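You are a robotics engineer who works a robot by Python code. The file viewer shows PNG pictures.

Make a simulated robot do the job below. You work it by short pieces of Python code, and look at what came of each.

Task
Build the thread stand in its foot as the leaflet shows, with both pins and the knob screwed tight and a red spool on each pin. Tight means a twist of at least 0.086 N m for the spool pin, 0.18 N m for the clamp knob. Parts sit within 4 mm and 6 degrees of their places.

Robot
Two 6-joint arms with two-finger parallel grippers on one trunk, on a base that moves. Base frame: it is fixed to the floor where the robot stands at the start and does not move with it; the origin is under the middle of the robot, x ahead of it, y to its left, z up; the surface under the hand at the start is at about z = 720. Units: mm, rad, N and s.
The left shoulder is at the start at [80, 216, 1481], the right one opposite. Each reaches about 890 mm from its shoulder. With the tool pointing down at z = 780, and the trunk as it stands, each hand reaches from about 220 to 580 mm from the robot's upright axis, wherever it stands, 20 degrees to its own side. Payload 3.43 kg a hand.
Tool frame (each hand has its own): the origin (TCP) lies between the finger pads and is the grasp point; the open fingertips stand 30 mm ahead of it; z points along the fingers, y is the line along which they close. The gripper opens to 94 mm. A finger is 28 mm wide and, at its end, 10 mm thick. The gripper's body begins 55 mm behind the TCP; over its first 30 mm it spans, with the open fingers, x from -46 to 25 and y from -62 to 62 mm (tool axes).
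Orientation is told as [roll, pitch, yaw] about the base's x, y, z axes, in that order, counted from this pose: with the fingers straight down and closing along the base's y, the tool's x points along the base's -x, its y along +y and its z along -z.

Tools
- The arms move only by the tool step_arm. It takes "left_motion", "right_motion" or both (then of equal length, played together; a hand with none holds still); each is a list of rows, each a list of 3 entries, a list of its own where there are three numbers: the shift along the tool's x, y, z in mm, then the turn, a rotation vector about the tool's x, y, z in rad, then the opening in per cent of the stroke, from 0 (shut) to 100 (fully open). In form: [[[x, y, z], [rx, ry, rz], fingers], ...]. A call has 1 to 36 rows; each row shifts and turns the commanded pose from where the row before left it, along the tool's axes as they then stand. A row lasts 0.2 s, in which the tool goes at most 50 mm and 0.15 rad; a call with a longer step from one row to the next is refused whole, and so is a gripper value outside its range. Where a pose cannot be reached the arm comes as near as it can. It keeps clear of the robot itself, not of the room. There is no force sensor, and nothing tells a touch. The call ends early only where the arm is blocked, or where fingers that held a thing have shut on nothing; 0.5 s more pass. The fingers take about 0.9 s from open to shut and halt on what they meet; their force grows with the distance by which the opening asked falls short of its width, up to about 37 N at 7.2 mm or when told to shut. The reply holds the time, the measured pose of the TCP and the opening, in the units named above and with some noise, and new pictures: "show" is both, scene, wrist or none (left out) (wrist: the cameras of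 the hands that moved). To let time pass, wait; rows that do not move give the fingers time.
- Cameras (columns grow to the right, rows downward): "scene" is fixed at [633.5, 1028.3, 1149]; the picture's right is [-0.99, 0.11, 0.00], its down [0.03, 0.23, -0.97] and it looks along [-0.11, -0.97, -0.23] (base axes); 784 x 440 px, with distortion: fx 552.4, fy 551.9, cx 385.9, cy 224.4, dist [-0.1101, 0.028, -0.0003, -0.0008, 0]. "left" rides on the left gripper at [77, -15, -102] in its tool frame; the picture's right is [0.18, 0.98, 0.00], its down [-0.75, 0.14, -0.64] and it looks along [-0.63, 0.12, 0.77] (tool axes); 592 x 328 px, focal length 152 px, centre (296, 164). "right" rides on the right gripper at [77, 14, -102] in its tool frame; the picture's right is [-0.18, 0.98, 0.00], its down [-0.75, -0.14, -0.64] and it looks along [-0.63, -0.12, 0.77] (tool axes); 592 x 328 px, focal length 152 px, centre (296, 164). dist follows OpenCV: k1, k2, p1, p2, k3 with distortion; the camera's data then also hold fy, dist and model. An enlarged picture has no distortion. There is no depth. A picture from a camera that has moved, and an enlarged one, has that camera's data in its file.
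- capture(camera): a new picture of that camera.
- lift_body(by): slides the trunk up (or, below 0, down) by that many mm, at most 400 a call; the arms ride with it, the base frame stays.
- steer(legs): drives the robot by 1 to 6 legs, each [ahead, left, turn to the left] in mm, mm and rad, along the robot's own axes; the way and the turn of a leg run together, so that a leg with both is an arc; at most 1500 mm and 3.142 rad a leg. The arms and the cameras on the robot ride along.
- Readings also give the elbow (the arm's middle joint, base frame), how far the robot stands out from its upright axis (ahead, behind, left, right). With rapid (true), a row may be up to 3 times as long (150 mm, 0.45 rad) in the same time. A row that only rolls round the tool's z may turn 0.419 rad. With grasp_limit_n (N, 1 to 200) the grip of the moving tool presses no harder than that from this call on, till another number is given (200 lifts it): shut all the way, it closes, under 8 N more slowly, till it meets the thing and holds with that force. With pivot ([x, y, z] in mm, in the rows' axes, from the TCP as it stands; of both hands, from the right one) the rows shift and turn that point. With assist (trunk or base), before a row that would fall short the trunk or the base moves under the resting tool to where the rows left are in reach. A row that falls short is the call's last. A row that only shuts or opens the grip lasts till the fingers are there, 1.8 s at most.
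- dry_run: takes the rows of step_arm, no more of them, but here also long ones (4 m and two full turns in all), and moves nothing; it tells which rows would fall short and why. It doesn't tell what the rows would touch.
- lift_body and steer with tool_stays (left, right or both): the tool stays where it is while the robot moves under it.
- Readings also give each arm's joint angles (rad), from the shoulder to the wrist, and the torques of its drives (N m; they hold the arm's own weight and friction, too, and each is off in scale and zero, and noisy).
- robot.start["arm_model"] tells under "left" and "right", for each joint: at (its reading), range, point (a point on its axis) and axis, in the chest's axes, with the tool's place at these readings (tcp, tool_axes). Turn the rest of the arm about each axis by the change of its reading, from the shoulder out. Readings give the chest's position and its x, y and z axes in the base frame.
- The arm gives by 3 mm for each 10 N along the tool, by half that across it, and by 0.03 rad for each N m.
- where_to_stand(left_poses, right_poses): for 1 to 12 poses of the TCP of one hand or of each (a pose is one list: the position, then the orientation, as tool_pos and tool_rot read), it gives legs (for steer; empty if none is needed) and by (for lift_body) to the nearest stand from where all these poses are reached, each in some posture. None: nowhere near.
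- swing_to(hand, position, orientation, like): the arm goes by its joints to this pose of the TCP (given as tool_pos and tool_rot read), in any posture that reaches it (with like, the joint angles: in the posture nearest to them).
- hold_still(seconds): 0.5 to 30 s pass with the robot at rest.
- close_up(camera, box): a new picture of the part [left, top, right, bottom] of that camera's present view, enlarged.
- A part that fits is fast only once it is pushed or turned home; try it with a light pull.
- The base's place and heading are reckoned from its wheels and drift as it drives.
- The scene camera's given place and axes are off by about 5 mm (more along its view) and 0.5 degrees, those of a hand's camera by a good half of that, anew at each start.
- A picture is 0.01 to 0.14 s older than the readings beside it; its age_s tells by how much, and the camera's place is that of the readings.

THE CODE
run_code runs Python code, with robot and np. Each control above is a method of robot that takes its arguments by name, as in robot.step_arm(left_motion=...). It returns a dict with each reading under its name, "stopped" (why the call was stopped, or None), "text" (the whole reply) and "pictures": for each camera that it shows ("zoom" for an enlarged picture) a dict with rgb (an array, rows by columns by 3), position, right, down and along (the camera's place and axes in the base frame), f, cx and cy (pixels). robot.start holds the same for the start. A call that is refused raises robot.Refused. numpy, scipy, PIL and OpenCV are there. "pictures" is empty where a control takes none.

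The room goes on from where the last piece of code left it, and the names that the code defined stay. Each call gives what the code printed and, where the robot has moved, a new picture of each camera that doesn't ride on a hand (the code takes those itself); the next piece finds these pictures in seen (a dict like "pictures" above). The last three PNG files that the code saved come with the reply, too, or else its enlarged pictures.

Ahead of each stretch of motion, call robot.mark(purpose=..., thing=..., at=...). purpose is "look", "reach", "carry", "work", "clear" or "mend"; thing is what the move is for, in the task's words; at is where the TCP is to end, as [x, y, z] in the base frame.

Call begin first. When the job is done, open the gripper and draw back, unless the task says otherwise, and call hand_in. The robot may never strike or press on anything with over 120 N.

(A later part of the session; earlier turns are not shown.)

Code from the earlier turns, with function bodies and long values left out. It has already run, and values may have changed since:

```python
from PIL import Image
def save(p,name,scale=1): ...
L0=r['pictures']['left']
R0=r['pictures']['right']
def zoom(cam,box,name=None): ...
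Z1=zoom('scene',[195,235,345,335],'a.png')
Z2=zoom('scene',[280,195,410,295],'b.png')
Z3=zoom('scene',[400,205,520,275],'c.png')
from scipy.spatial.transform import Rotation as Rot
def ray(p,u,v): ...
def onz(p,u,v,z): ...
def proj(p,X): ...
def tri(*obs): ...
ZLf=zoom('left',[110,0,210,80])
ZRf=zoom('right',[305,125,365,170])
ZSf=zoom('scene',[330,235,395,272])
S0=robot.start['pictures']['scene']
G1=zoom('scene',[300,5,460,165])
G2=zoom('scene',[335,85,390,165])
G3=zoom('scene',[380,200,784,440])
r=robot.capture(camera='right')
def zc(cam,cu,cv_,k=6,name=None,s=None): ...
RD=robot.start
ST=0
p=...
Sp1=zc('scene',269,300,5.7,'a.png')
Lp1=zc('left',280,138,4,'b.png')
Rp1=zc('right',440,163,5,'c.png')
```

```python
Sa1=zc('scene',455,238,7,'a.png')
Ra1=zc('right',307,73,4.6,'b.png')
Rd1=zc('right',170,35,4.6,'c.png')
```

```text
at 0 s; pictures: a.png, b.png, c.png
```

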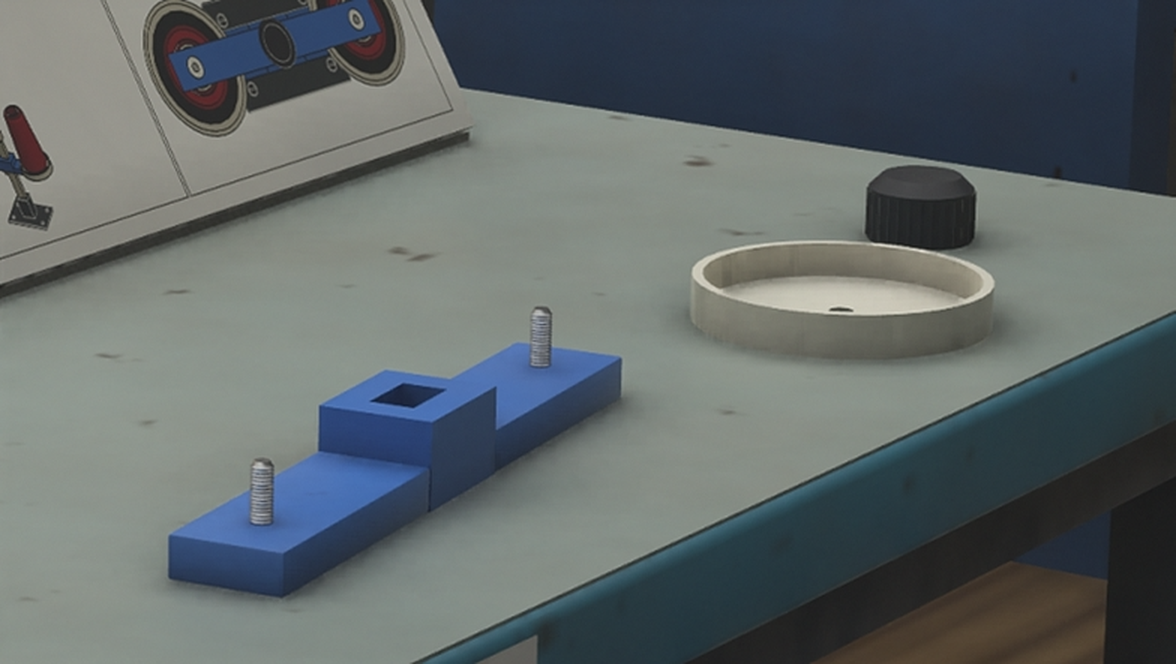

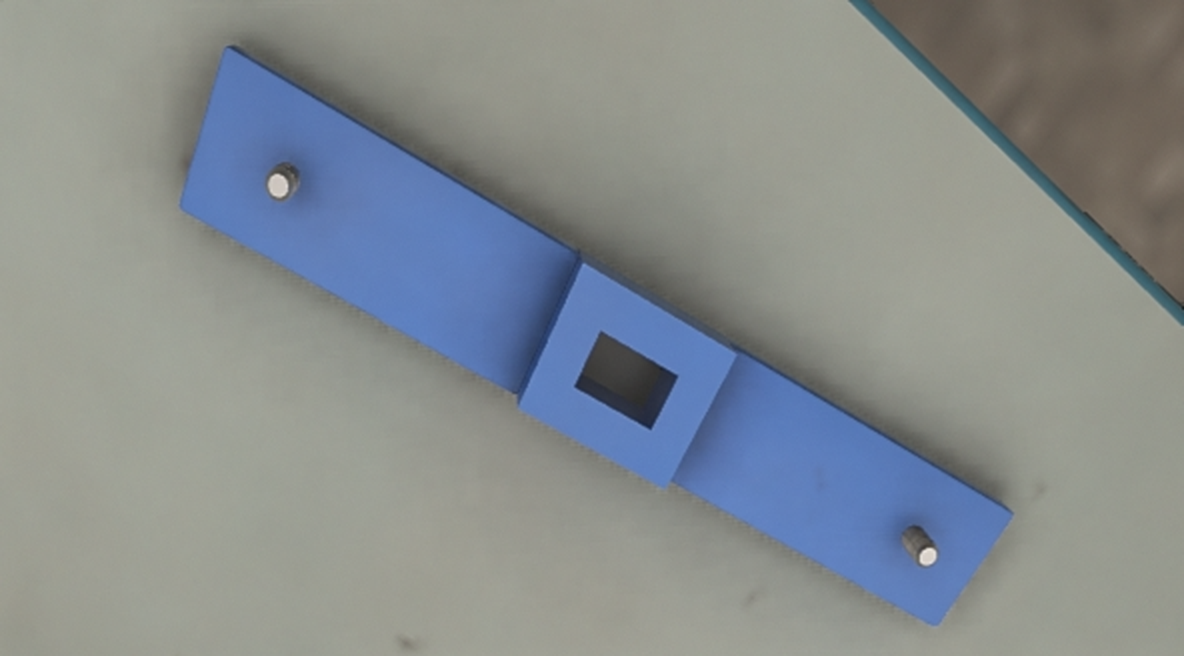

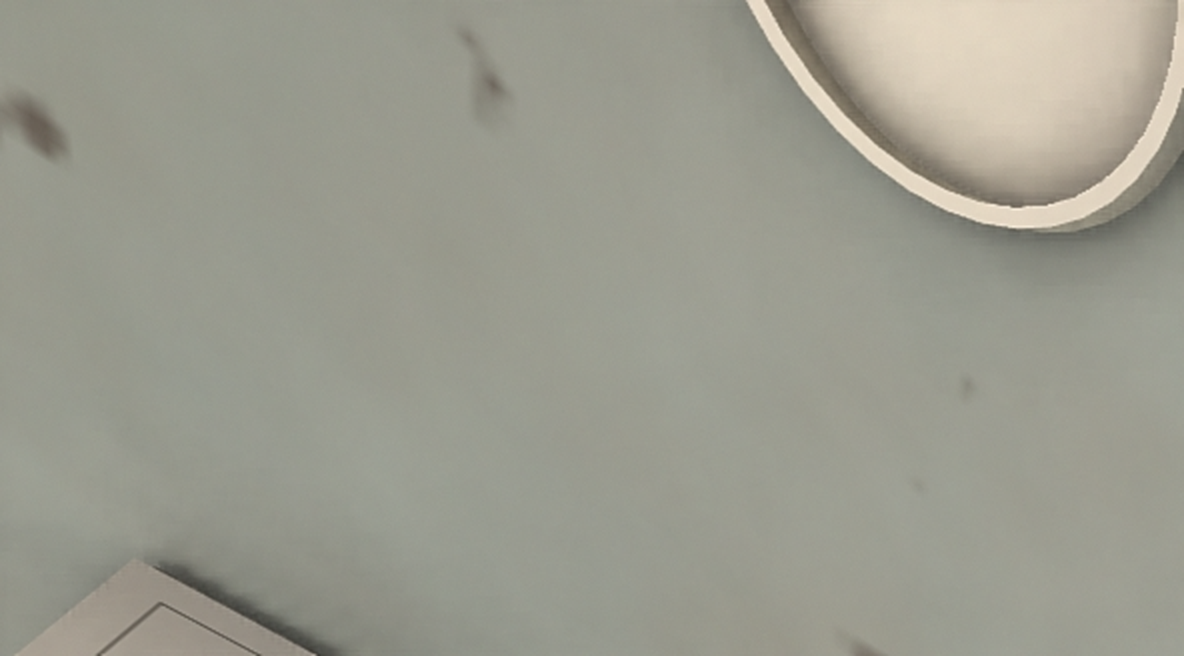

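```python
Ss1=zc('scene',280,245,4.4,'a.png')
Ls1=zc('left',110,112,3.8,'b.png')
Lb1=zc('left',245,60,6,'c.png')
```

```text
at 0 s; pictures: a.png, b.png, c.png
```

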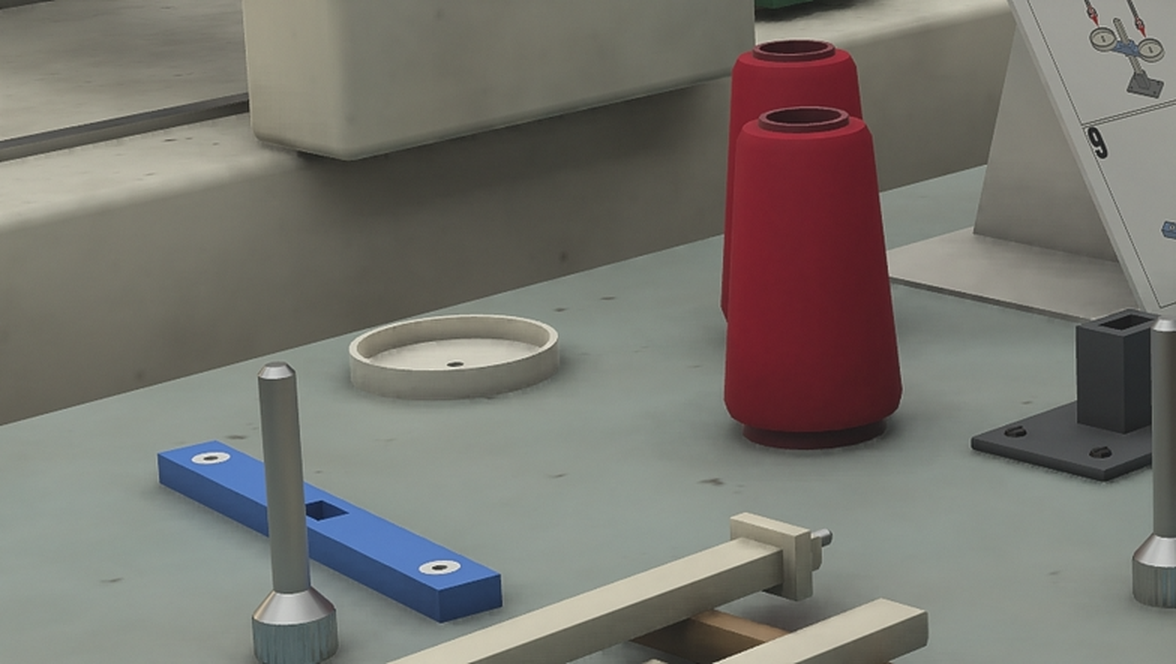

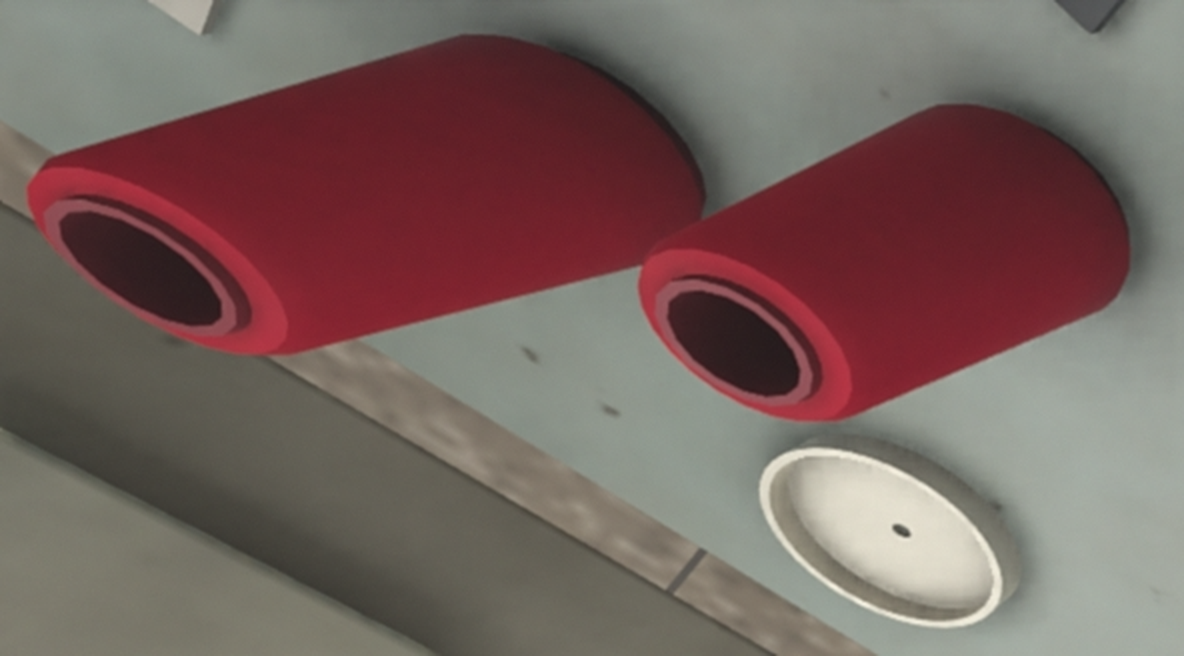

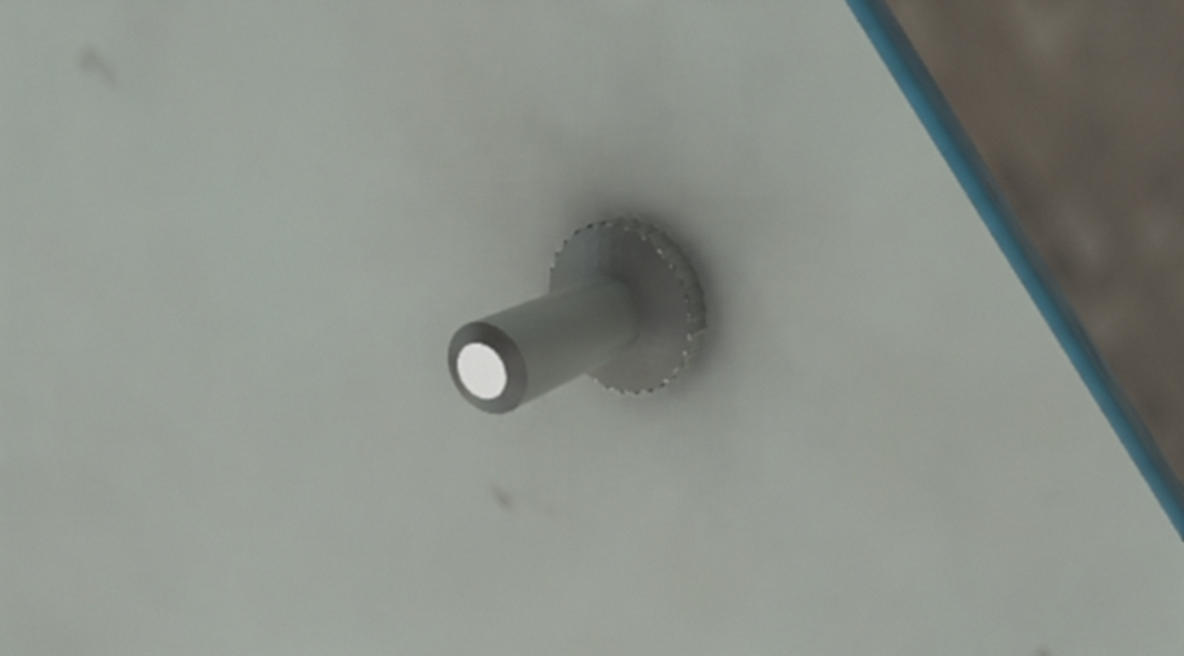

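```python
from PIL import ImageDraw
R_0=np.diag([-1.,1,-1])
def toR(rpy): return Rot.from_euler('xyz',rpy).as_matrix()@R_0
def toRPY(R): return Rot.from_matrix(R@R_0.T).as_euler('xyz')
def tool(rd,h): return np.array(rd[h+'_tool_pos'],float),toR(rd[h+'_tool_rot'])
def draw(p,name,pts=(),lines=(),col=(255,0,0),projf=None):
    s=p['s'];pf=projf or (lambda X:proj(p,X))
    im=Image.fromarray(p['rgb']);im=im.resize((int(im.width*s),int(im.height*s)),Image.LANCZOS);d=ImageDraw.Draw(im)
    for X in pts:
        u,v=pf(X)*s; d.line([u-7,v,u+7,v],fill=col);d.line([u,v-7,u,v+7],fill=col)
    for Ls in lines:
        q=np.array([pf(X)*s for X in Ls]); d.line([tuple(a) for a in q],fill=(255,255,0))
    im.save(name)
Lf0=zc('left',295,175,2.2); Rf0=zc('right',300,170,2.2)
for p,h,n in((Lf0,'left','a.png'),(Rf0,'right','b.png')):
    P,R=tool(RD,h)
    print(R.T@(p['position']-P),R.T@p['right'],R.T@p['down'],R.T@p['along'])
    draw(p,n,lines=[[P+R@np.array([x,sy*47,z]) for x,z in((14,-30),(14,30),(-14,30),(-14,-30))] for sy in(1,-1)])
G4=zc('scene',436,125,6);P,R=tool(RD,'right')
draw(G4,'c.png',lines=[[P+R@np.array([x,y,z]) for x,z in((14,-30),(14,30),(-14,30),(-14,-30))] for y in(57,-47)])
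```

```text
[  77.67  -13.85 -100.94] [ 0.18  0.98 -0.  ] [-0.75  0.14 -0.64] [-0.63  0.12  0.77]
[  78.18   16.48 -102.62] [-0.18  0.98  0.  ] [-0.75 -0.14 -0.64] [-0.63 -0.12  0.77]
at 0 s; pictures: a.png, b.png, c.png
```

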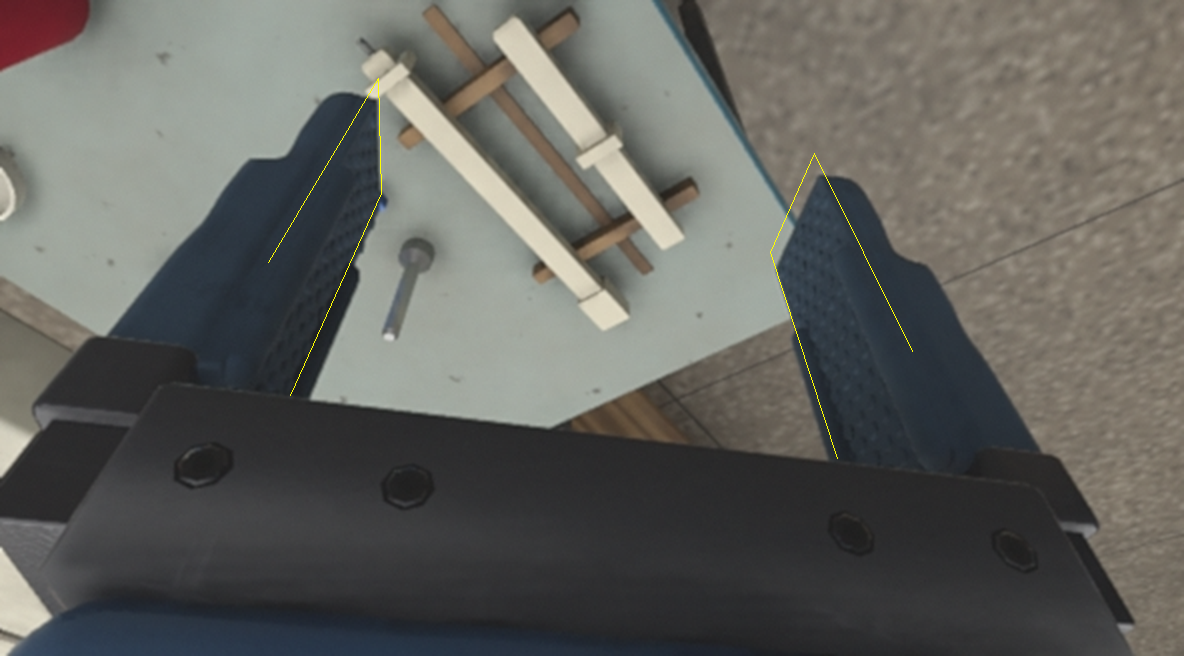

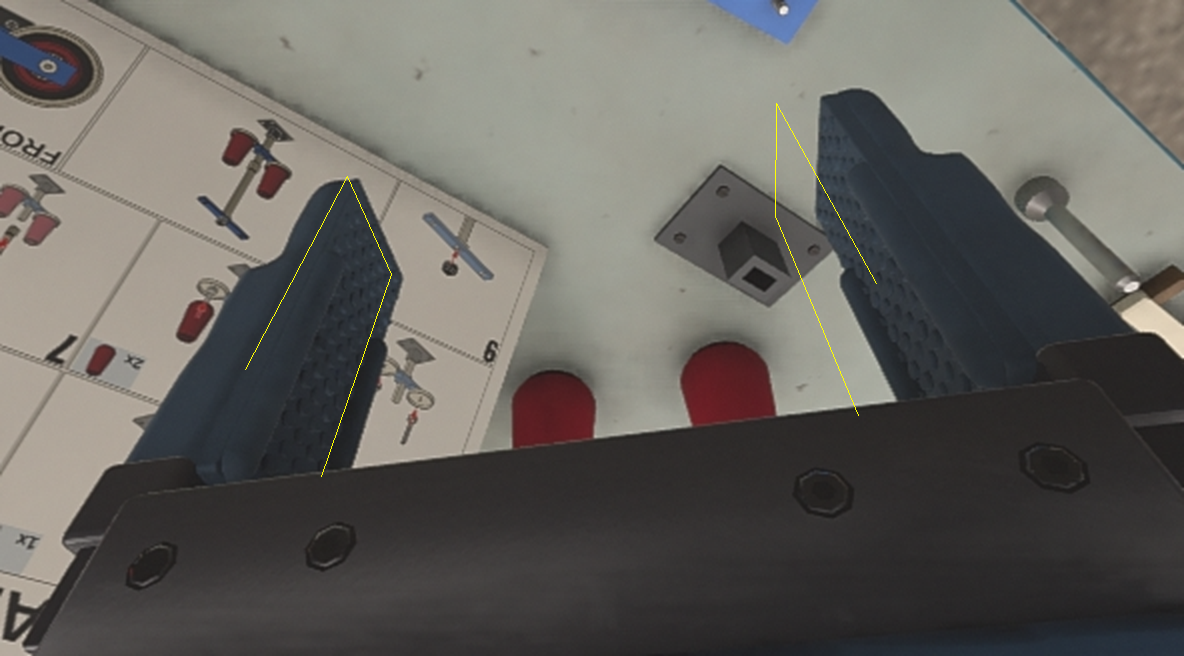

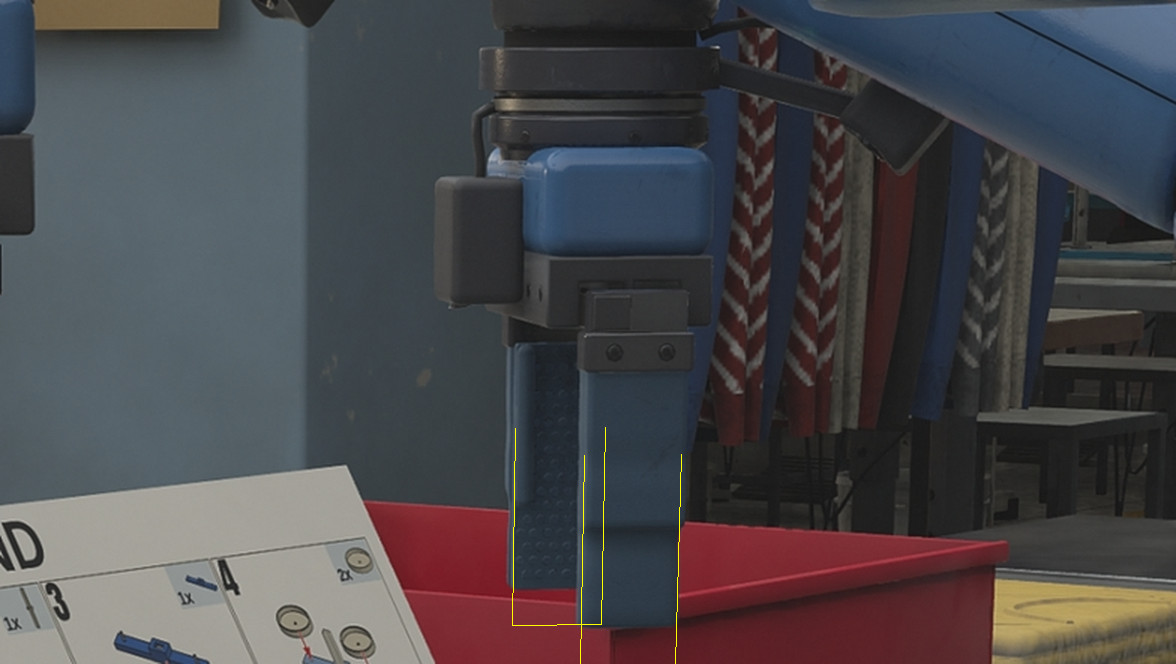

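```python
np.set_printoptions(precision=4)
RS=[]
for i in range(4):
    r=robot.hold_still(seconds=0.5);RS.append(r)
    for h in('left','right'):
        p=robot.capture(camera=h)['pictures'][h];P,R=tool(r,h)
        print(h,r[h+'_tool_pos'],r[h+'_tool_rot'],p['position'],p['right'],p['along'],R.T@(p['position']-P),r[h+'_joint angles'],r[h+'_joint torques'])
    print(r['chest position'],r['robot x, y, heading'])
np.set_printoptions(precision=2)
```

```text
left [563.0, -27.4, 1053.7] [0.0, 0.002, -0.002] [ 485.5  -41.2 1154.9] [-0.1821  0.9833  0.0007] [ 0.6308  0.1173 -0.767 ] [  77.6745  -13.955  -101.0449] [-0.466, 0.569, 0.0, 1.314, 0.0, -1.883, 0.466] [-0.43, 17.42, -0.29, 7.03, -0.08, -0.03, -0.15]
right [333.0, -413.2, 1011.9] [-0.001, 0.0, 0.001] [ 254.9 -396.7 1114.5] [ 0.1801  0.9836 -0.0021] [ 0.6315 -0.1172 -0.7664] [  78.0835   16.4755 -102.6165] [0.663, -0.059, 0.0, 2.063, -0.002, -2.002, -0.665] [0.05, 6.04, -0.11, 9.41, 0.01, 0.01, -0.04]
[0.1, -0.2, 1481.1] [-3.5, 0.4, -0.002]
left [562.9, -27.5, 1053.6] [0.0, 0.002, -0.002] [ 485.4  -41.2 1154.8] [-0.1821  0.9833  0.0007] [ 0.6306  0.1173 -0.7671] [  77.6747  -13.855  -101.0449] [-0.466, 0.569, 0.0, 1.314, 0.0, -1.883, 0.466] [-0.08, 17.19, -0.89, 7.46, -0.13, 0.0, -0.06]
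right [333.0, -413.1, 1011.9] [-0.001, 0.0, 0.001] [ 254.9 -396.6 1114.4] [ 0.18    0.9836 -0.0019] [ 0.6314 -0.117  -0.7666] [  78.0835   16.4756 -102.5165] [0.661, -0.059, 0.0, 2.063, -0.002, -2.002, -0.665] [0.09, 6.14, -0.04, 9.12, -0.01, 0.04, -0.08]
[0.1, -0.2, 1481.1] [-3.5, 0.4, -0.002]
left [562.9, -27.4, 1053.6] [0.0, 0.002, -0.002] [ 485.4  -41.2 1154.8] [-0.1821  0.9833  0.0007] [ 0.6306  0.1173 -0.7671] [  77.6745  -13.955  -101.0449] [-0.466, 0.569, 0.0, 1.314, 0.0, -1.883, 0.466] [-0.56, 17.2, -0.54, 6.68, -0.12, -0.04, -0.17]
right [333.0, -413.1, 1011.9] [-0.001, 0.0, 0.001] [ 254.8 -396.6 1114.4] [ 0.18    0.9836 -0.0019] [ 0.6314 -0.117  -0.7666] [  78.1835   16.4757 -102.5165] [0.661, -0.059, 0.0, 2.063, -0.002, -2.002, -0.665] [0.1, 6.01, 0.26, 9.4, 0.01, 0.08, -0.09]
[0.1, -0.2, 1481.1] [-3.5, 0.4, -0.002]
left [562.9, -27.4, 1053.6] [0.0, 0.002, -0.002] [ 485.4  -41.2 1154.8] [-0.1821  0.9833  0.0007] [ 0.6306  0.1173 -0.7671] [  77.6745  -13.955  -101.0449] [-0.466, 0.569, 0.0, 1.314, 0.0, -1.883, 0.466] [-0.1, 16.98, -0.21, 7.01, -0.06, -0.05, -0.13]
right [333.0, -413.1, 1011.8] [-0.001, 0.0, 0.001] [ 254.8 -396.6 1114.4] [ 0.18    0.9836 -0.0019] [ 0.6314 -0.117  -0.7666] [  78.1835   16.4756 -102.6165] [0.661, -0.059, 0.0, 2.063, -0.002, -2.002, -0.665] [0.17, 6.21, -0.11, 9.3, 0.01, 0.0, -0.08]
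[0.1, -0.2, 1481.1] [-3.5, 0.4, -0.002]
at 2 s; pictures: scene
```

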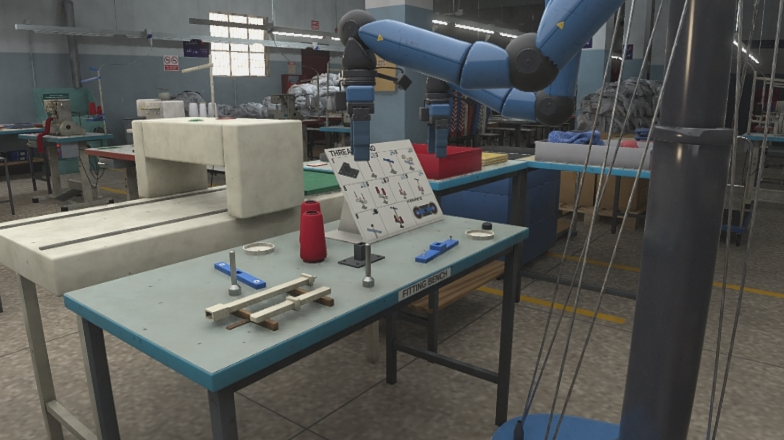

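```python
from scipy.optimize import least_squares
OBS=[]   # (pic,name,u,v,sigma px in shown scale)
def ob(p,sig=1.5,**kw):
    for n,(u,v) in kw.items(): OBS.append((p,n,u,v,sig))
ob(ZLf,fA=(418,210),fB=(566,358),fC=(521,429),fD=(371,290),hA=(433,261),hB=(525,350),hC=(503,386),hD=(411,298))
ob(ZRf,fA=(620,414),fB=(742,488),fC=(655,571),fD=(532,498),hA=(620,451),hB=(697,497),hC=(654,538),hD=(577,492))
ob(ZSf,2,fB=(562,197),fC=(431,171),fD=(578,122),hB=(557,182),hC=(492,168),hD=(584,137))
ob(ZLf,2.5,sA=(441,70),sB=(778,425),sC=(696,535),sD=(364,211))
ob(ZRf,2.5,sA=(516,207),sB=(818,401),sD=(373,362))
ob(ZSf,3,sA=(875,372),sB=(499,510),sC=(264,453))
ob(Sa1,st1=(541,309),st2=(262,461),a1=(622,357),a2=(517,343),a3=(283,553),a4=(169,535),hb1=(496,387),hb2=(386,370),hb3=(431,422),hb4=(319,405),ah1=(446,389),ah2=(404,383),ah3=(413,408),ah4=(371,401),lf1=(453,110))
ob(Ra1,st1=(278,185),st2=(928,556),a1=(227,47),a2=(180,207),a3=(1013,516),a4=(937,627),hb1=(583,261),hb2=(519,406),hb3=(738,354),hb4=(666,490),ah1=(601,331),ah2=(575,387),ah3=(678,376),ah4=(651,430))
ob(Rd1,lf1=(161,603)); ob(Rd1,5,T1=(38,125),T2=(493,85)); ob(Sa1,3,T1=(697,162),T2=(731,232))
ob(Sp1,us1=(113,436),us2=(41,407),us3=(249,388),us4=(179,360),uc1=(947,129),uc2=(864,105),uc3=(967,121),uc4=(884,98),lc1=(830,330),lc2=(736,299),lc3=(859,319),lc4=(765,288))
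ob(Lp1,us1=(780,603),us2=(733,629),us3=(733,552),us4=(688,579),uc1=(380,159),uc2=(313,208),uc3=(367,142),uc4=(300,193),lc1=(767,291),lc2=(697,335),lc3=(754,273),lc4=(684,318))
ob(Rp1,lc1=(656,468),lc3=(641,455))
ob(Sp1,2.5,la1=(497,476),la2=(441,451),lb1=(1112,226),lb2=(1058,209))
ob(Lp1,2.5,la1=(879,458),la2=(838,480),lb1=(578,58),lb2=(533,93))
ob(Rp1,2.5,la1=(751,570),la2=(691,601),lb1=(459,331))
ob(Sp1,3,T3=(422,600),T4=(882,463),T5=(840,60));ob(Lp1,2,T3=(907,600),T4=(771,224),T5=(213,211));ob(Rp1,3,T4=(595,374))
ob(Lb1,pinB=(482,370));ob(Rp1,pinB=(418,304));ob(ZSf,2,pinB=(686,147))
ob(Lp1,pinA=(343,640));ob(Ss1,pinA=(276,365),spA=(804,116),spB=(794,47),dA=(455,364))
ob(Ls1,2,spA=(735,344),spB=(143,268),dA=(901,531),T6=(530,354),T7=(609,410));ob(Ss1,2,T6=(608,298),T7=(560,309))
ob(Sp1,gE1=(490,170),gE2=(195,29),g1=(490,199),g2=(569,179),g3=(127,22),g4=(201,7),T_g1=(492,241),T_g2=(571,220),T_g3=(129,61))
ob(Sa1,T_a3=(283,597),T_a4=(169,578),T_a1=(621,397),dB=(841,310))
# gripper features  name '@hand:feature'
def obt(p,h,sig=1.5,**kw):
    for n,(u,v) in kw.items(): OBS.append((p,'@'+h+':'+n,u,v,sig))
obt(Lf0,'left',1.5,so_m=(203,465),si_m=(407,486),si_p=(851,533),so_p=(1015,550))
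obt(Rf0,'right',1.5,so_m=(151,566),si_m=(330,546),si_p=(823,492),so_p=(1054,468))
obt(Lf0,'left',2.5,tn_m=(377,100),tn_p=(819,177),tf_p=(776,268))
obt(Rf0,'right',2.5,tn_m=(358,179),tn_p=(821,97),tf_m=(403,278))
obt(G2,'left',2,to_p=(582,631),fs1_p=(616,271),fs2_p=(546,272))
obt(G4,'right',2,to_p=(628,629),fs1_p=(667,351),fs2_p=(614,353))
GP0=dict(sx=(24,1),sz=(-66,2),sa=(36,5),sb=(20,5),w=(13,1),g=(47,.3),zt=(30,.5),yo=(56,1),fx=(7.5,1),fy=(63,1),fz=(-50,3))
def gfeat(n,g):
    k,s=n.split('_');s=1 if s=='p' else -1
    return np.array({'so':(g['sx'],s*g['sa'],g['sz']),'si':(g['sx'],s*g['sb'],g['sz']),'tn':(g['w'],s*g['g'],g['zt']),'tf':(-g['w'],s*g['g'],g['zt']),
      'to':(0,s*g['yo'],g['zt']),'fs1':(g['fx'],s*g['fy'],g['fz']),'fs2':(-g['fx'],s*g['fy'],g['fz'])}[k])
SAMEZ=[['fA','fB','fC','fD','hA','hB','hC','hD'],['sA','sB','sC','sD'],['st1','st2'],['a1','a2','a3','a4'],['hb1','hb2','hb3','hb4','ah1','ah2','ah3','ah4'],['us1','us2','us3','us4'],['uc1','uc2','uc3','uc4'],['lc1','lc2','lc3','lc4'],['la1','la2','lb1','lb2'],['pinA','pinB'],['spA','spB'],['dA','dB'],['gE1','gE2','g1','g2','g3','g4']]
SAMEXY=[('g1','T_g1'),('g2','T_g2'),('g3','T_g3'),('a3','T_a3'),('a4','T_a4'),('a1','T_a1')]
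C0=np.array([541.,-327,720])
CAL=dict(scene=np.zeros(6),left=np.zeros(6),right=np.zeros(6),T=np.array([720.]),g=np.array([v[0] for v in GP0.values()],float))
PT={}
def rv(v): return Rot.from_rotvec(v).as_matrix()
def stT(st,cal=None):
    cal=cal or CAL
    if st==0 or ('st%d'%st) not in cal: return np.eye(3),np.zeros(3)
    s=cal['st%d'%st];R=rv(s[3:]*1e-3);return R,C0+s[:3]-R@C0
def campose(p,cal=None):
    cal=cal or CAL
    if 'M' not in p:
        U,_,Vt=np.linalg.svd(np.array([p['right'],p['down'],p['along']]).T);p['M']=U@Vt
    c=cal[p['cam']];M=p['M'];o=p['position']+M@c[:3];M=M@rv(c[3:]*1e-3)
    if p['cam']!='scene':
        k='n_%s_%.2f'%(p['cam'],p['rd']['time_s'])
        if k in cal: o=o+cal[k][:3];M=rv(cal[k][3:]*1e-3)@M
        R,t=stT(p['st'],cal);o=R@o+t;M=R@M
    return o,M
def cp(p,cal=None):
    o,M=campose(p,cal);return dict(position=o,right=M[:,0],down=M[:,1],along=M[:,2],f=p['f']*p['s'],cx=p['cx']*p['s'],cy=p['cy']*p['s'])
def wtool(rd,h,st,cal=None):
    P,Rt=tool(rd,h);R,t=stT(st,cal);return R@P+t,R@Rt
def BA(verbose=True):
    names=sorted({o[1] for o in OBS if o[1][0]!='@'})
    for p,n,*_ in OBS:
        if p['cam']!='scene': CAL.setdefault('n_%s_%.2f'%(p['cam'],p['rd']['time_s']),np.zeros(6))
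        if p['st']: CAL.setdefault('st%d'%p['st'],np.zeros(6))
    for n in names:
        if n not in PT:
            oo=[(cp(p),u,v) for p,m,u,v,s in OBS if m==n]
            PT[n]=tri(*oo)[0] if len({tuple(o[0]['position'].round()) for o in oo})>1 else onz(*oo[0],730)
    keys=list(CAL);x0=np.concatenate([CAL[k] for k in keys]+[PT[n] for n in names])
    def un(x):
        cal={};i=0
        for k in keys: cal[k]=x[i:i+len(CAL[k])];i+=len(CAL[k])
        return cal,dict(zip(names,x[i:].reshape(-1,3)))
    def res(x):
        cal,pt=un(x);g=dict(zip(GP0,cal['g']));out=[];cache={}
        for p,n,u,v,s in OBS:
            if id(p) not in cache: cache[id(p)]=campose(p,cal)
            o,M=cache[id(p)]
            if n[0]=='@':
                h,f=n[1:].split(':');P,R=wtool(p['rd'],h,p['st'],cal)
                if p['cam']==h: o,M=campose(p,{k:v for k,v in cal.items() if k[:2]!='n_'})
                X=P+R@gfeat(f,g)
            else: X=pt[n]
            c=(X-o)@M
            out+=[((p['cx']+p['f']*c[0]/c[2])*p['s']-u)/s,((p['cy']+p['f']*c[1]/c[2])*p['s']-v)/s]
        for k in keys:
            if k=='scene': out+=list(cal[k]/[5,5,10,8,8,8])
            elif k in('left','right'): out+=list(cal[k]/[3,3,4,5,5,5])
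            elif k[:2]=='n_': out+=list(cal[k]/[.3,.3,.3,.7,.7,.7])
            elif k[:2]=='st': out+=list(cal[k]/[30,30,.5,.7,.7,50])
        out+=[(g[k]-v[0])/v[1] for k,v in GP0.items()]+[(cal['T'][0]-720)/5]
        for G in SAMEZ:
            G=[n for n in G if n in pt];m=np.mean([pt[n][2] for n in G]);out+=[(pt[n][2]-m)/.15 for n in G]
        for a,b in SAMEXY: out+=list((pt[a]-pt[b])[:2]/.2)
        out+=[(pt[n][2]-cal['T'][0])/.15 for n in names if n[0]=='T']
        return np.array(out)
    s=least_squares(res,x0,loss='soft_l1',f_scale=2,max_nfev=25)
    cal,pt=un(s.x);CAL.update(cal);PT.update(pt);r=res(s.x)
    if verbose:
        cov=np.linalg.pinv(s.jac.T@s.jac);sd=un(np.sqrt(np.diag(cov)))[0]
        for k in keys:
            if k[:2]!='n_': print(k,CAL[k],'+-',sd[k])
        e=np.hypot(r[:2*len(OBS):2],r[1:2*len(OBS):2]);print('rms',np.sqrt((e**2).mean()),[(OBS[i][0]['cam'],OBS[i][1],round(e[i],1)) for i in np.argsort(-e)[:8]])
import time;t=time.time();BA();print(time.time()-t)
for n in sorted(PT): print(n,PT[n],end='; ')
```

```text
scene [-0.38 -2.07  3.69 -2.56  0.49  0.89] +- [1.8  2.13 4.43 0.92 1.57 1.25]
left [-0.96  0.79 -6.08  2.75  3.6  -1.99] +- [0.35 1.2  1.52 1.9  2.18 1.41]
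right [-6.05  3.81  2.96  0.75 -0.11  4.95] +- [0.33 1.2  1.49 2.17 1.8  1.34]
T [732.24] +- [2.35]
g [ 22.76 -69.92  41.    22.6   13.47  47.68  22.84  55.7    7.55  63.36 -55.72] +- [0.87 1.84 0.76 0.44 0.29 0.31 1.85 0.96 0.25 0.96 1.87]
rms 6.449686975810779 [('left', 'T3', np.float64(54.2)), ('scene', 'T3', np.float64(32.9)), ('scene', 'T5', np.float64(22.1)), ('scene', 'T_g1', np.float64(20.0)), ('scene', 'T_g3', np.float64(19.8)), ('scene', 'T_g2', np.float64(19.8)), ('right', '@right:so_p', np.float64(12.5)), ('right', '@right:si_p', np.float64(10.5))]
6.504326820373535
T1 [ 165.73 -719.23  731.77]; T2 [ 177.65 -628.96  732.23]; T3 [791.51 102.07 732.24]; T4 [678.93  16.25 732.12]; T5 [ 697.63 -183.18  744.97]; T6 [ 756.71 -557.9   732.22]; T7 [ 776.73 -541.51  732.22]; T_a1 [ 256.24 -453.5   732.18]; T_a3 [ 380.6  -287.75  732.12]; T_a4 [ 405.36 -306.    732.12]; T_g1 [ 787.73 -161.78  732.09]; T_g2 [ 768.46 -175.92  732.09]; T_g3 [ 913.2  -334.76  732.1 ]; a1 [ 256.33 -453.48  742.67]; a2 [ 281.08 -472.    742.66]; a3 [ 380.65 -287.88  742.58]; a4 [ 405.36 -306.05  742.56]; ah1 [ 319.8  -384.46  754.96]; ah2 [ 329.61 -391.76  754.96]; ah3 [ 331.89 -368.36  754.93]; ah4 [ 341.65 -375.65  754.96]; dA [ 813.88 -451.31  731.86]; dB [ 166.09 -552.23  731.68]; fA [ 520.41 -332.7   775.94]; fB [ 542.86 -309.81  775.98]; fC [ 560.36 -326.38  775.99]; fD [ 537.73 -349.81  775.98]; g1 [ 787.79 -162.35  731.03]; g2 [ 768.52 -176.38  731.03]; g3 [ 913.25 -334.    731.02]; g4 [ 897.31 -365.67  730.84]; gE1 [ 792.42 -201.    730.85]; gE2 [ 895.2  -342.8   730.84]; hA [ 529.28 -332.99  775.97]; hB [ 543.03 -318.56  776.02]; hC [ 551.69 -326.76  776.04]; hD [ 537.58 -341.24  776.02]; hb1 [ 306.   -386.48  754.91]; hb2 [ 331.29 -405.06  754.95]; hb3 [ 330.04 -354.61  754.94]; hb4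 [ 355.39 -373.59  754.95]; la1 [758.62  78.7  757.38]; la2 [772.12  64.75 757.43]; lb1 [623.4  -60.71 757.38]; lb2 [637.28 -74.66 757.38]; lc1 [690.17  16.65 763.22]; lc2 [712.69  -5.85 763.17]; lc3 [683.83  10.09 763.17]; lc4 [706.38 -11.93 763.19]; lf1 [ 237.84 -754.07  745.42]; pinA [ 829.96 -120.79  829.17]; pinB [ 538.76 -141.88  829.26]; sA [ 495.6  -344.4   738.44]; sB [ 553.75 -284.91  738.44]; sC [ 585.06 -314.62  738.42]; sD [ 526.92 -374.7   738.48]; spA [ 662.45 -350.03  859.04]; spB [ 668.08 -487.48  859.1 ]; st1 [ 280.29 -447.47  758.67]; st2 [ 381.26 -312.65  758.59]; uc1 [ 665.84 -122.75  763.34]; uc2 [ 687.89 -145.26  763.33]; uc3 [ 660.73 -127.26  763.38]; uc4 [ 682.91 -149.6   763.37]; us1 [842.68  54.74 760.2 ]; us2 [861.58  36.64 760.25]; us3 [817.93  28.83 760.12]; us4 [836.19  11.53 760.23];
at 2 s; pictures: none, as the robot has not moved
```

```python
OBS[:]=[o for o in OBS if o[1] not in('T3','T5')]
import inspect
_ls=least_squares
def least_squares(f,x0,**k):
    k.pop('loss',None);k.pop('f_scale',None);return _ls(f,x0,**k)
PT.clear()
for k in CAL:
    if k not in('T','g'): CAL[k]=np.zeros(6)
BA()
for n in sorted(PT): print(n,PT[n],end='; ')
```

```text
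scene [ 0.23  2.26  2.03 -5.23 -0.51  2.49] +- [1.21 1.07 2.72 0.76 1.06 1.12]
left [-0.16 -3.43 -0.12  1.75 -1.83 -3.01] +- [0.26 0.47 0.61 1.7  1.71 1.05]
right [-5.5  -0.46  7.82  3.64 -1.02  5.47] +- [0.19 0.46 0.59 1.75 1.16 1.11]
T [721.28] +- [0.85]
g [ 24.14 -63.94  39.44  21.64  13.4   47.51  29.67  55.88   7.57  63.27 -48.81] +- [0.71 0.71 0.57 0.32 0.27 0.21 0.47 0.94 0.24 0.94 0.64]
rms 0.5453582672891112 [('scene', 'lb1', np.float64(1.8)), ('left', 'lb1', np.float64(1.5)), ('left', 'us3', np.float64(1.4)), ('scene', 'T2', np.float64(1.4)), ('left', 'lb2', np.float64(1.2)), ('right', 'T2', np.float64(1.1)), ('scene', 'hb1', np.float64(1.1)), ('scene', 'us3', np.float64(1.0))]
T1 [ 163.64 -728.25  721.29]; T2 [ 175.81 -636.52  721.29]; T4 [680.99  13.72 721.27]; T6 [ 760.22 -568.98  721.27]; T7 [ 780.36 -552.21  721.27]; T_a1 [ 255.41 -458.26  721.29]; T_a3 [ 380.58 -291.61  721.29]; T_a4 [ 405.49 -310.    721.3 ]; T_g1 [ 787.64 -146.86  721.29]; T_g2 [ 768.52 -160.45  721.29]; T_g3 [ 911.58 -315.53  721.27]; a1 [ 255.45 -458.27  732.57]; a2 [ 280.34 -476.99  732.55]; a3 [ 380.64 -291.61  732.56]; a4 [ 405.51 -310.    732.54]; ah1 [ 319.45 -388.7   744.89]; ah2 [ 329.33 -396.08  744.88]; ah3 [ 331.64 -372.48  744.87]; ah4 [ 341.46 -379.85  744.89]; dA [ 816.61 -458.01  723.88]; dB [ 172.34 -532.55  723.88]; fA [ 520.95 -336.98  766.69]; fB [ 543.6  -313.95  766.69]; fC [ 561.19 -330.69  766.69]; fD [ 538.37 -354.28  766.68]; g1 [ 787.62 -146.86  733.01]; g2 [ 768.51 -160.44  733.  ]; g3 [ 911.55 -315.55  733.03]; g4 [ 892.36 -328.54  733.01]; gE1 [ 790.14 -169.99  733.01]; gE2 [ 890.36 -306.66  733.01]; hA [ 529.85 -337.29  766.72]; hB [ 543.76 -322.77  766.72]; hC [ 552.47 -331.07  766.74]; hD [ 538.24 -345.63  766.73]; hb1 [ 305.56 -390.72  744.82]; hb2 [ 331.03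 -409.5   744.87]; hb3 [ 329.78 -358.62  744.88]; hb4 [ 355.3  -377.79  744.89]; la1 [760.55  75.53 748.53]; la2 [774.16  61.52 748.59]; lb1 [624.76 -63.73 748.52]; lb2 [638.6  -77.43 748.54]; lc1 [691.72  13.61 754.48]; lc2 [714.39  -8.61 754.48]; lc3 [685.32   7.08 754.42]; lc4 [708.05 -14.68 754.51]; lf1 [ 236.2  -764.68  732.61]; pinA [ 832.39 -124.23  820.59]; pinB [ 539.66 -144.45  820.6 ]; sA [ 496.05 -348.83  728.81]; sB [ 554.63 -288.98  728.83]; sC [ 586.18 -319.45  728.85]; sD [ 527.36 -379.48  728.81]; spA [ 664.81 -357.23  848.42]; spB [ 671.01 -498.39  848.41]; st1 [ 279.59 -452.25  748.61]; st2 [ 381.34 -316.42  748.62]; uc1 [ 667.33 -125.68  754.63]; uc2 [ 689.51 -148.4   754.61]; uc3 [ 662.2  -130.2   754.67]; uc4 [ 684.51 -152.74  754.65]; us1 [845.17  51.89 751.82]; us2 [864.2   33.72 751.88]; us3 [820.22  26.03 751.73]; us4 [838.62   8.63 751.85];
at 2 s; pictures: none, as the robot has not moved
```

```python
AM=robot.start['arm_model']
JI=[0,1,3,4,5,6]
def rodr(a,t):
    K=np.array([[0,-a[2],a[1]],[a[2],0,-a[0]],[-a[1],a[0],0]]);return np.eye(3)+np.sin(t)*K+(1-np.cos(t))*K@K
MD={h:dict(at=np.array(AM[h]['at'])[JI],lo=np.array(AM[h]['range'])[JI,0],hi=np.array(AM[h]['range'])[JI,1],pt=np.array(AM[h]['point'])[JI],ax=np.array([np.array(AM[h]['axis'][j])/np.linalg.norm(AM[h]['axis'][j]) for j in JI]),tcp=np.array(AM[h]['tcp']),R=np.array(AM[h]['tool_axes']).T) for h in AM}
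def fk(h,q):
    m=MD[h];R=np.eye(3);t=np.zeros(3);P=[];A=[]
    for j in range(6):
        P.append(R@m['pt'][j]+t);A.append(R@m['ax'][j])
        Q=rodr(m['ax'][j],q[j]-m['at'][j]);t=t+R@(m['pt'][j]-Q@m['pt'][j]);R=R@Q
    return R@m['tcp']+t,R@m['R'],np.array(P),np.array(A)
def ik(h,P,R,q0=None,n=60):
    m=MD[h];q=np.array(m['at'] if q0 is None else q0,float)
    for i in range(n):
        p,r,PP,A=fk(h,q);e=np.r_[P-p,200*Rot.from_matrix(R@r.T).as_rotvec()]
        if np.linalg.norm(e)<.2: break
        J=np.r_[np.cross(A,p-PP).T,200*A.T]
        d=J.T@np.linalg.solve(J@J.T+100*np.eye(6),e);q=q+d*min(1,.35/np.abs(d).max());q[2]=max(q[2],.02)
    return q,np.linalg.norm(e),np.minimum(q-m['lo'],m['hi']-q)
def Rz(a): return rodr([0,0,1],a)
def Ry(a): return rodr([0,1,0],a)
def Rx(a): return rodr([1,0,0],a)
D=np.pi/180
F=np.mean([PT[k] for k in('hA','hB','hC','hD','fA','fB','fC','fD')],0);TH=45.6*D-np.pi/2
RB=Rz(TH);OB=np.array([F[0],F[1],0])
def w2b(X): return (np.asarray(X)-OB)@RB
def b2w(X): return np.asarray(X,float)@RB.T+OB
print(F)
KN=onz(cp(Sa1),921,172,721.3+24)
for n in 'pinA pinB spA spB dA dB gE1 gE2 st1 st2 la1 la2 lb1 lb2 lc1 lc2 lc3 lc4 us1 us2 us3 us4 uc1 uc2 uc3 uc4 lf1'.split(): print(n,w2b(PT[n]))
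print('knob',w2b(KN),w2b(onz(cp(Sa1),921,248,721.3)),'robot',w2b([0,0,0]),'cam',w2b(S0['position']))
print('edge',w2b(onz(cp(Rp1),1071,562,721.3)),w2b(onz(cp(Ra1),850,0,721.3)))
print('leaf',w2b(tri((cp(G4),346,465),(cp(R0),-5,420))[0]),w2b(onz(cp(Rf0),547,246,727)),w2b(onz(cp(Rd1),138,560,727)),w2b(onz(cp(Ls1),202,35,723)))
print('back edge',w2b(onz(cp(Ss1),0,426,721.3)),w2b(onz(cp(Ss1),720,236,721.3)))
```

```text
[ 541.05 -334.08  766.71]
pinA [ 61.33 353.77 820.59]
pinB [-133.67  134.51  820.6 ]
spA [104.61  70.05 848.42]
spB [207.81 -26.47 848.41]
dA [283.58 104.25 723.88]
dB [-124.58 -399.77  723.88]
gE1 [ 63.16 291.51 733.01]
gE2 [230.38 263.99 733.01]
st1 [-104.13 -267.37  748.61]
st2 [-126.47  -99.13  748.62]
la1 [-129.77  446.23  748.53]
la2 [-110.24  445.74  748.59]
lb1 [-129.35  251.72  748.52]
lb2 [-109.88  251.63  748.54]
lc1 [-135.63  353.83  754.48]
lc2 [-103.87  353.82  754.48]
lc3 [-135.63  344.69  754.42]
lc4 [-104.16  345.05  754.51]
us1 [-52.76 488.54 751.82]
us2 [-26.46 488.88 751.88]
us3 [-52.5  452.61 751.73]
us4 [-27.18 453.05 751.85]
uc1 [-55.59 237.25 754.63]
uc2 [-23.85 236.54 754.61]
uc3 [-56.09 230.43 754.67]
uc4 [-24.38 229.93 754.65]
lf1 [  83.47 -520.95  732.61]
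knob [-103.65 -486.45  745.3 ] [-103.63 -488.56  721.3 ] robot [-620.31 -139.86    0.  ] cam [-887.16 1038.07 1149.  ]
edge [-196.85  594.8   721.3 ] [-196.57 -183.21  721.3 ]
leaf [ 183.31 -461.68  996.42] [  78.31 -114.1   727.  ] [  79.85 -528.99  727.  ] [ 273.43 -112.3   723.  ]
back edge [365.17 267.55 721.3 ] [ 363.74 -123.82  721.3 ]
at 2 s; pictures: none, as the robot has not moved
```

```python
def TR(yaw,tilt=0): return Rz(yaw*D)@Ry(-tilt*D)@R_0   # bench frame
def gp(X,R,z): return np.array(X,float)-R[:,2]*z
def seedq(h,P,R):
    m=MD[h];W=P-205*R[:,2];d=W-m['pt'][1];a=np.arctan2(d[1],d[0]);s=1 if h=='left' else -1
    yaw=np.arctan2(-R[0,1],R[1,1])
    return np.array([s*a,.3,1.4,0,-1.6,s*((yaw-a+np.pi)%(2*np.pi)-np.pi)])
def feas(h,P,R,base,zs=range(1080,1509,20),roll_free=False):
    Q=Rz(base[2]*D);ok=[];qq=None
    for z in zs:
        p=Q.T@(P-np.array([base[0],base[1],z]));r=Q.T@R
        if np.linalg.norm(p-205*r[:,2]-MD[h]['pt'][1])>690: continue
        q,e,mg=ik(h,p,r,seedq(h,p,r),30)
        if e<1 and mg[:5].min()>.03 and q[2]>.35 and (roll_free or mg[5]>.03): ok.append(z);qq=q
    return (ok[0],ok[-1],qq.round(1).tolist()) if ok else None
PO=[('low pick','left',gp([-120,320,743],TR(-90,-45),15),TR(-90,-45)),
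('low above','left',gp([0,0,920],TR(0,45),15),TR(0,45)),('low in','left',gp([0,0,850],TR(0,45),15),TR(0,45)),
('arm pick','right',[-115,-183,764],TR(97.5)),('arm above','right',[0,0,985],TR(90)),('arm in','right',[0,0,868],TR(90)),
('dA pick','left',[283.6,104,753],TR(-10)),('dA above','left',[0,85,920],TR(-60)),
('dB pick','right',[-125,-400,753],TR(0)),('dB above','right',[0,-85,920],TR(60)),
('pinA pick','left',[61,354,800],TR(0)),('pinA above','left',[0,85,950],TR(0)),
('pinB pick R','right',[-134,134,800],TR(60)),('pinB above R','right',[0,-85,950],TR(0)),
('spA pick','left',[105,70,840],TR(0)),('spA above','left',[0,85,1075],TR(0)),
('spB pick','right',[208,-26,840],TR(0)),('spB above','right',[0,-85,1075],TR(0)),
('up pick','left',gp([-40,368,743],TR(-90,-45),15),TR(-90,-45)),('up above','left',gp([0,0,1070],TR(0,45),15),TR(0,45)),
('guide pick','left',[147,278,753],TR(-9)),('knob pick','right',[-104,-487,755],TR(0))]
for base in([-440,30,0],[-460,-10,-10]):
    print(base)
    for n,h,P,R in PO: print('  ',n,feas(h,np.array(P,float),R,base))
```

```text
[-440, 30, 0]
   low pick (1220, 1500, [-0.3, 0.0, 0.8, -0.8, -1.3, -0.8])
   low above (1160, 1500, [-0.9, -0.1, 1.6, -0.7, -1.0, 1.1])
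   low in (1100, 1500, [-0.9, -0.0, 1.3, -0.8, -0.9, 1.3])
   arm pick (1240, 1500, [-0.0, -0.2, 1.3, 0.0, -1.1, -1.7])
   arm above (1460, 1500, [-0.5, 0.1, 1.7, 0.0, -1.8, -1.1])
   arm in (1340, 1500, [-0.5, 0.2, 1.3, 0.0, -1.4, -1.1])
   dA pick (1080, 1120, [-0.2, 1.1, 0.5, -0.0, -1.6, 0.0])
   dA above (1400, 1500, [-0.4, 0.1, 1.5, -0.0, -1.6, -0.6])
   dB pick (1240, 1500, [0.7, 0.1, 1.0, -0.0, -1.1, -0.7])
   dB above (1400, 1500, [-0.3, 0.0, 1.6, 0.0, -1.6, -0.8])
   pinA pick (1260, 1500, [0.3, 0.4, 0.8, -0.0, -1.1, -0.3])
   pinA above (1420, 1500, [-0.4, 0.1, 1.6, -0.0, -1.7, 0.4])
   pinB pick R (1280, 1500, [-1.0, 0.2, 1.0, 0.0, -1.2, -0.1])
   pinB above R (1440, 1500, [-0.3, 0.0, 1.7, 0.0, -1.7, 0.3])
   spA pick (1280, 1500, [-0.4, 0.6, 0.6, -0.0, -1.1, 0.4])
   spA above None
   spB pick (1200, 1380, [-0.3, 0.8, 0.5, 0.0, -1.3, 0.3])
   spB above None
   up pick (1160, 1500, [-0.1, 0.3, 0.4, -0.9, -1.0, -0.8])
   up above (1320, 1500, [-0.9, -0.1, 2.0, -0.6, -1.4, 0.8])
   guide pick (1180, 1400, [0.1, 0.6, 0.6, -0.0, -1.2, -0.2])
   knob pick (1240, 1500, [0.9, 0.3, 0.6, -0.0, -1.0, -0.9])
[-460, -10, -10]
   low pick (1160, 1500, [0.1, -0.1, 0.9, -0.9, -1.1, -1.0])
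   low above (1180, 1500, [-0.6, -0.2, 1.7, -0.6, -1.0, 1.0])
   low in (1100, 1500, [-0.6, -0.2, 1.4, -0.8, -0.8, 1.2])
   arm pick (1260, 1500, [-0.3, -0.0, 1.1, 0.0, -1.1, -1.5])
   arm above (1420, 1500, [-0.7, 0.4, 1.4, 0.0, -1.7, -1.1])
   arm in (1320, 1500, [-0.7, 0.4, 0.9, 0.0, -1.3, -1.1])
   dA pick (1080, 1200, [0.0, 1.0, 0.5, -0.0, -1.5, -0.0])
   dA above (1400, 1500, [-0.1, 0.0, 1.6, -0.0, -1.6, -0.8])
   dB pick (1240, 1500, [0.3, 0.1, 1.0, 0.0, -1.1, -0.5])
   dB above (1380, 1500, [-0.5, 0.3, 1.3, 0.0, -1.6, -0.7])
   pinA pick (1260, 1500, [0.6, 0.4, 0.7, -0.0, -1.1, -0.4])
   pinA above (1440, 1500, [-0.1, 0.0, 1.7, -0.0, -1.7, 0.3])
   pinB pick R (1260, 1500, [-1.1, 0.6, 0.4, 0.0, -1.0, -0.1])
   pinB above R (1420, 1500, [-0.5, 0.3, 1.4, 0.0, -1.7, 0.3])
   spA pick (1300, 1500, [-0.1, 0.4, 0.9, -0.0, -1.2, 0.3])
   spA above None
   spB pick (1080, 1200, [-0.5, 1.1, 0.5, 0.0, -1.6, 0.3])
   spB above None
   up pick (1100, 1500, [0.3, 0.2, 0.6, -1.0, -1.0, -1.0])
   up above (1320, 1500, [-0.6, -0.2, 2.2, -0.5, -1.4, 0.7])
   guide pick (1180, 1420, [0.4, 0.6, 0.4, -0.0, -1.1, -0.3])
   knob pick (1220, 1500, [0.5, 0.4, 0.6, 0.0, -0.9, -0.7])
at 2 s; pictures: none, as the robot has not moved
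```

```python
def show(r,hs=('left','right')):
    print('t',r['time_s'],'stopped',r['stopped'],'base',r['robot x, y, heading'],'chest',r['chest position'])
    for h in hs:
        P,R=wtool(r,h,ST);print(' ',h,w2b(P),toRPY(RB.T@R)/D,'w',r[h+'_gripper_width'],'q',r[h+'_joint angles'],'tq',r[h+'_joint torques'])
def leg_to(Xb,Yb,hd):
    x,y,a=RD['robot x, y, heading'];R,t=stT(ST);cur=R@np.array([x,y,0])+t;a=a+np.arctan2(R[1,0],R[0,0])
    d=(Rz(-a)@(b2w([Xb,Yb,0])-cur))[:2];th=TH+hd*D-a
    V=np.eye(2) if abs(th)<1e-6 else np.array([[np.sin(th),-(1-np.cos(th))],[1-np.cos(th),np.sin(th)]])/th
    return [*np.linalg.solve(V,d).round(1).tolist(),round(float(th),4)]
leg=leg_to(-443,20,0);print(leg)
robot.mark(purpose='reach',thing='lower post of the thread stand',at=b2w([123,-7,1053]).round().tolist())
RD=robot.steer(legs=[leg]);ST=1;print(RD['text']);show(RD)
def cap(h,name=None,s=2):
    p=robot.capture(camera=h)['pictures'][h];p.update(cam=h,s=s,rd=RD,st=ST)
    if name: save(p,name,s)
    return p
L1=cap('left','a.png');R1=cap('right','b.png')
for h,p in(('left',L1),('right',R1)):
    P,R=tool(RD,h);print(R.T@(p['position']-P))
```

```text
[233.7, 84.3, -0.7729]
time_s: 4.9
left_tool_pos: [638.4, -409.0, 1053.4]
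left_tool_rot: [-0.001, -0.003, -0.744]
left_gripper_width: 94.1
left_joint angles: [-0.466, 0.569, 0.0, 1.314, 0.0, -1.883, 0.466]
left_joint torques: [0.14, 17.16, -0.37, 7.0, -0.15, -0.01, -0.04]
left_elbow: [526.2, -112.4, 1194.2]
right_tool_pos: [207.7, -536.2, 1011.1]
right_tool_rot: [-0.002, -0.002, -0.741]
right_gripper_width: 93.8
right_joint angles: [0.661, -0.059, 0.0, 2.061, -0.002, -2.0, -0.665]
right_joint torques: [-0.08, 5.95, 0.21, 9.36, 0.05, 0.06, -0.08]
right_elbow: [158.4, -236.0, 1113.3]
trunk travel left (down, up): [-813.0, 27.0]
robot x, y, heading: [243.4, -7.1, -0.737]
stands out: [612.0, 363.0, 347.0, 475.0]
chest position: [243.2, -7.8, 1480.7]
chest axes: [[0.7358, -0.6772, 0.0009], [0.6772, 0.7358, 0.0003], [-0.0009, 0.0004, 1.0]]
t 4.9 stopped None base [243.4, -7.1, -0.737] chest [243.2, -7.8, 1480.7]
  left [ 121.97   14.58 1053.4 ] [-0.06 -0.17  1.77] w 94.1 q [-0.466, 0.569, 0.0, 1.314, 0.0, -1.883, 0.466] tq [0.14, 17.16, -0.37, 7.0, -0.15, -0.01, -0.04]
  right [ -96.76 -377.64 1011.1 ] [-0.11 -0.11  1.94] w 93.8 q [0.661, -0.059, 0.0, 2.061, -0.002, -2.0, -0.665] tq [-0.08, 5.95, 0.21, 9.36, 0.05, 0.06, -0.08]
[  76.74  -14.89 -101.32]
[  78.12   14.88 -102.39]
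at 5 s; pictures: scene, a.png, b.png
```

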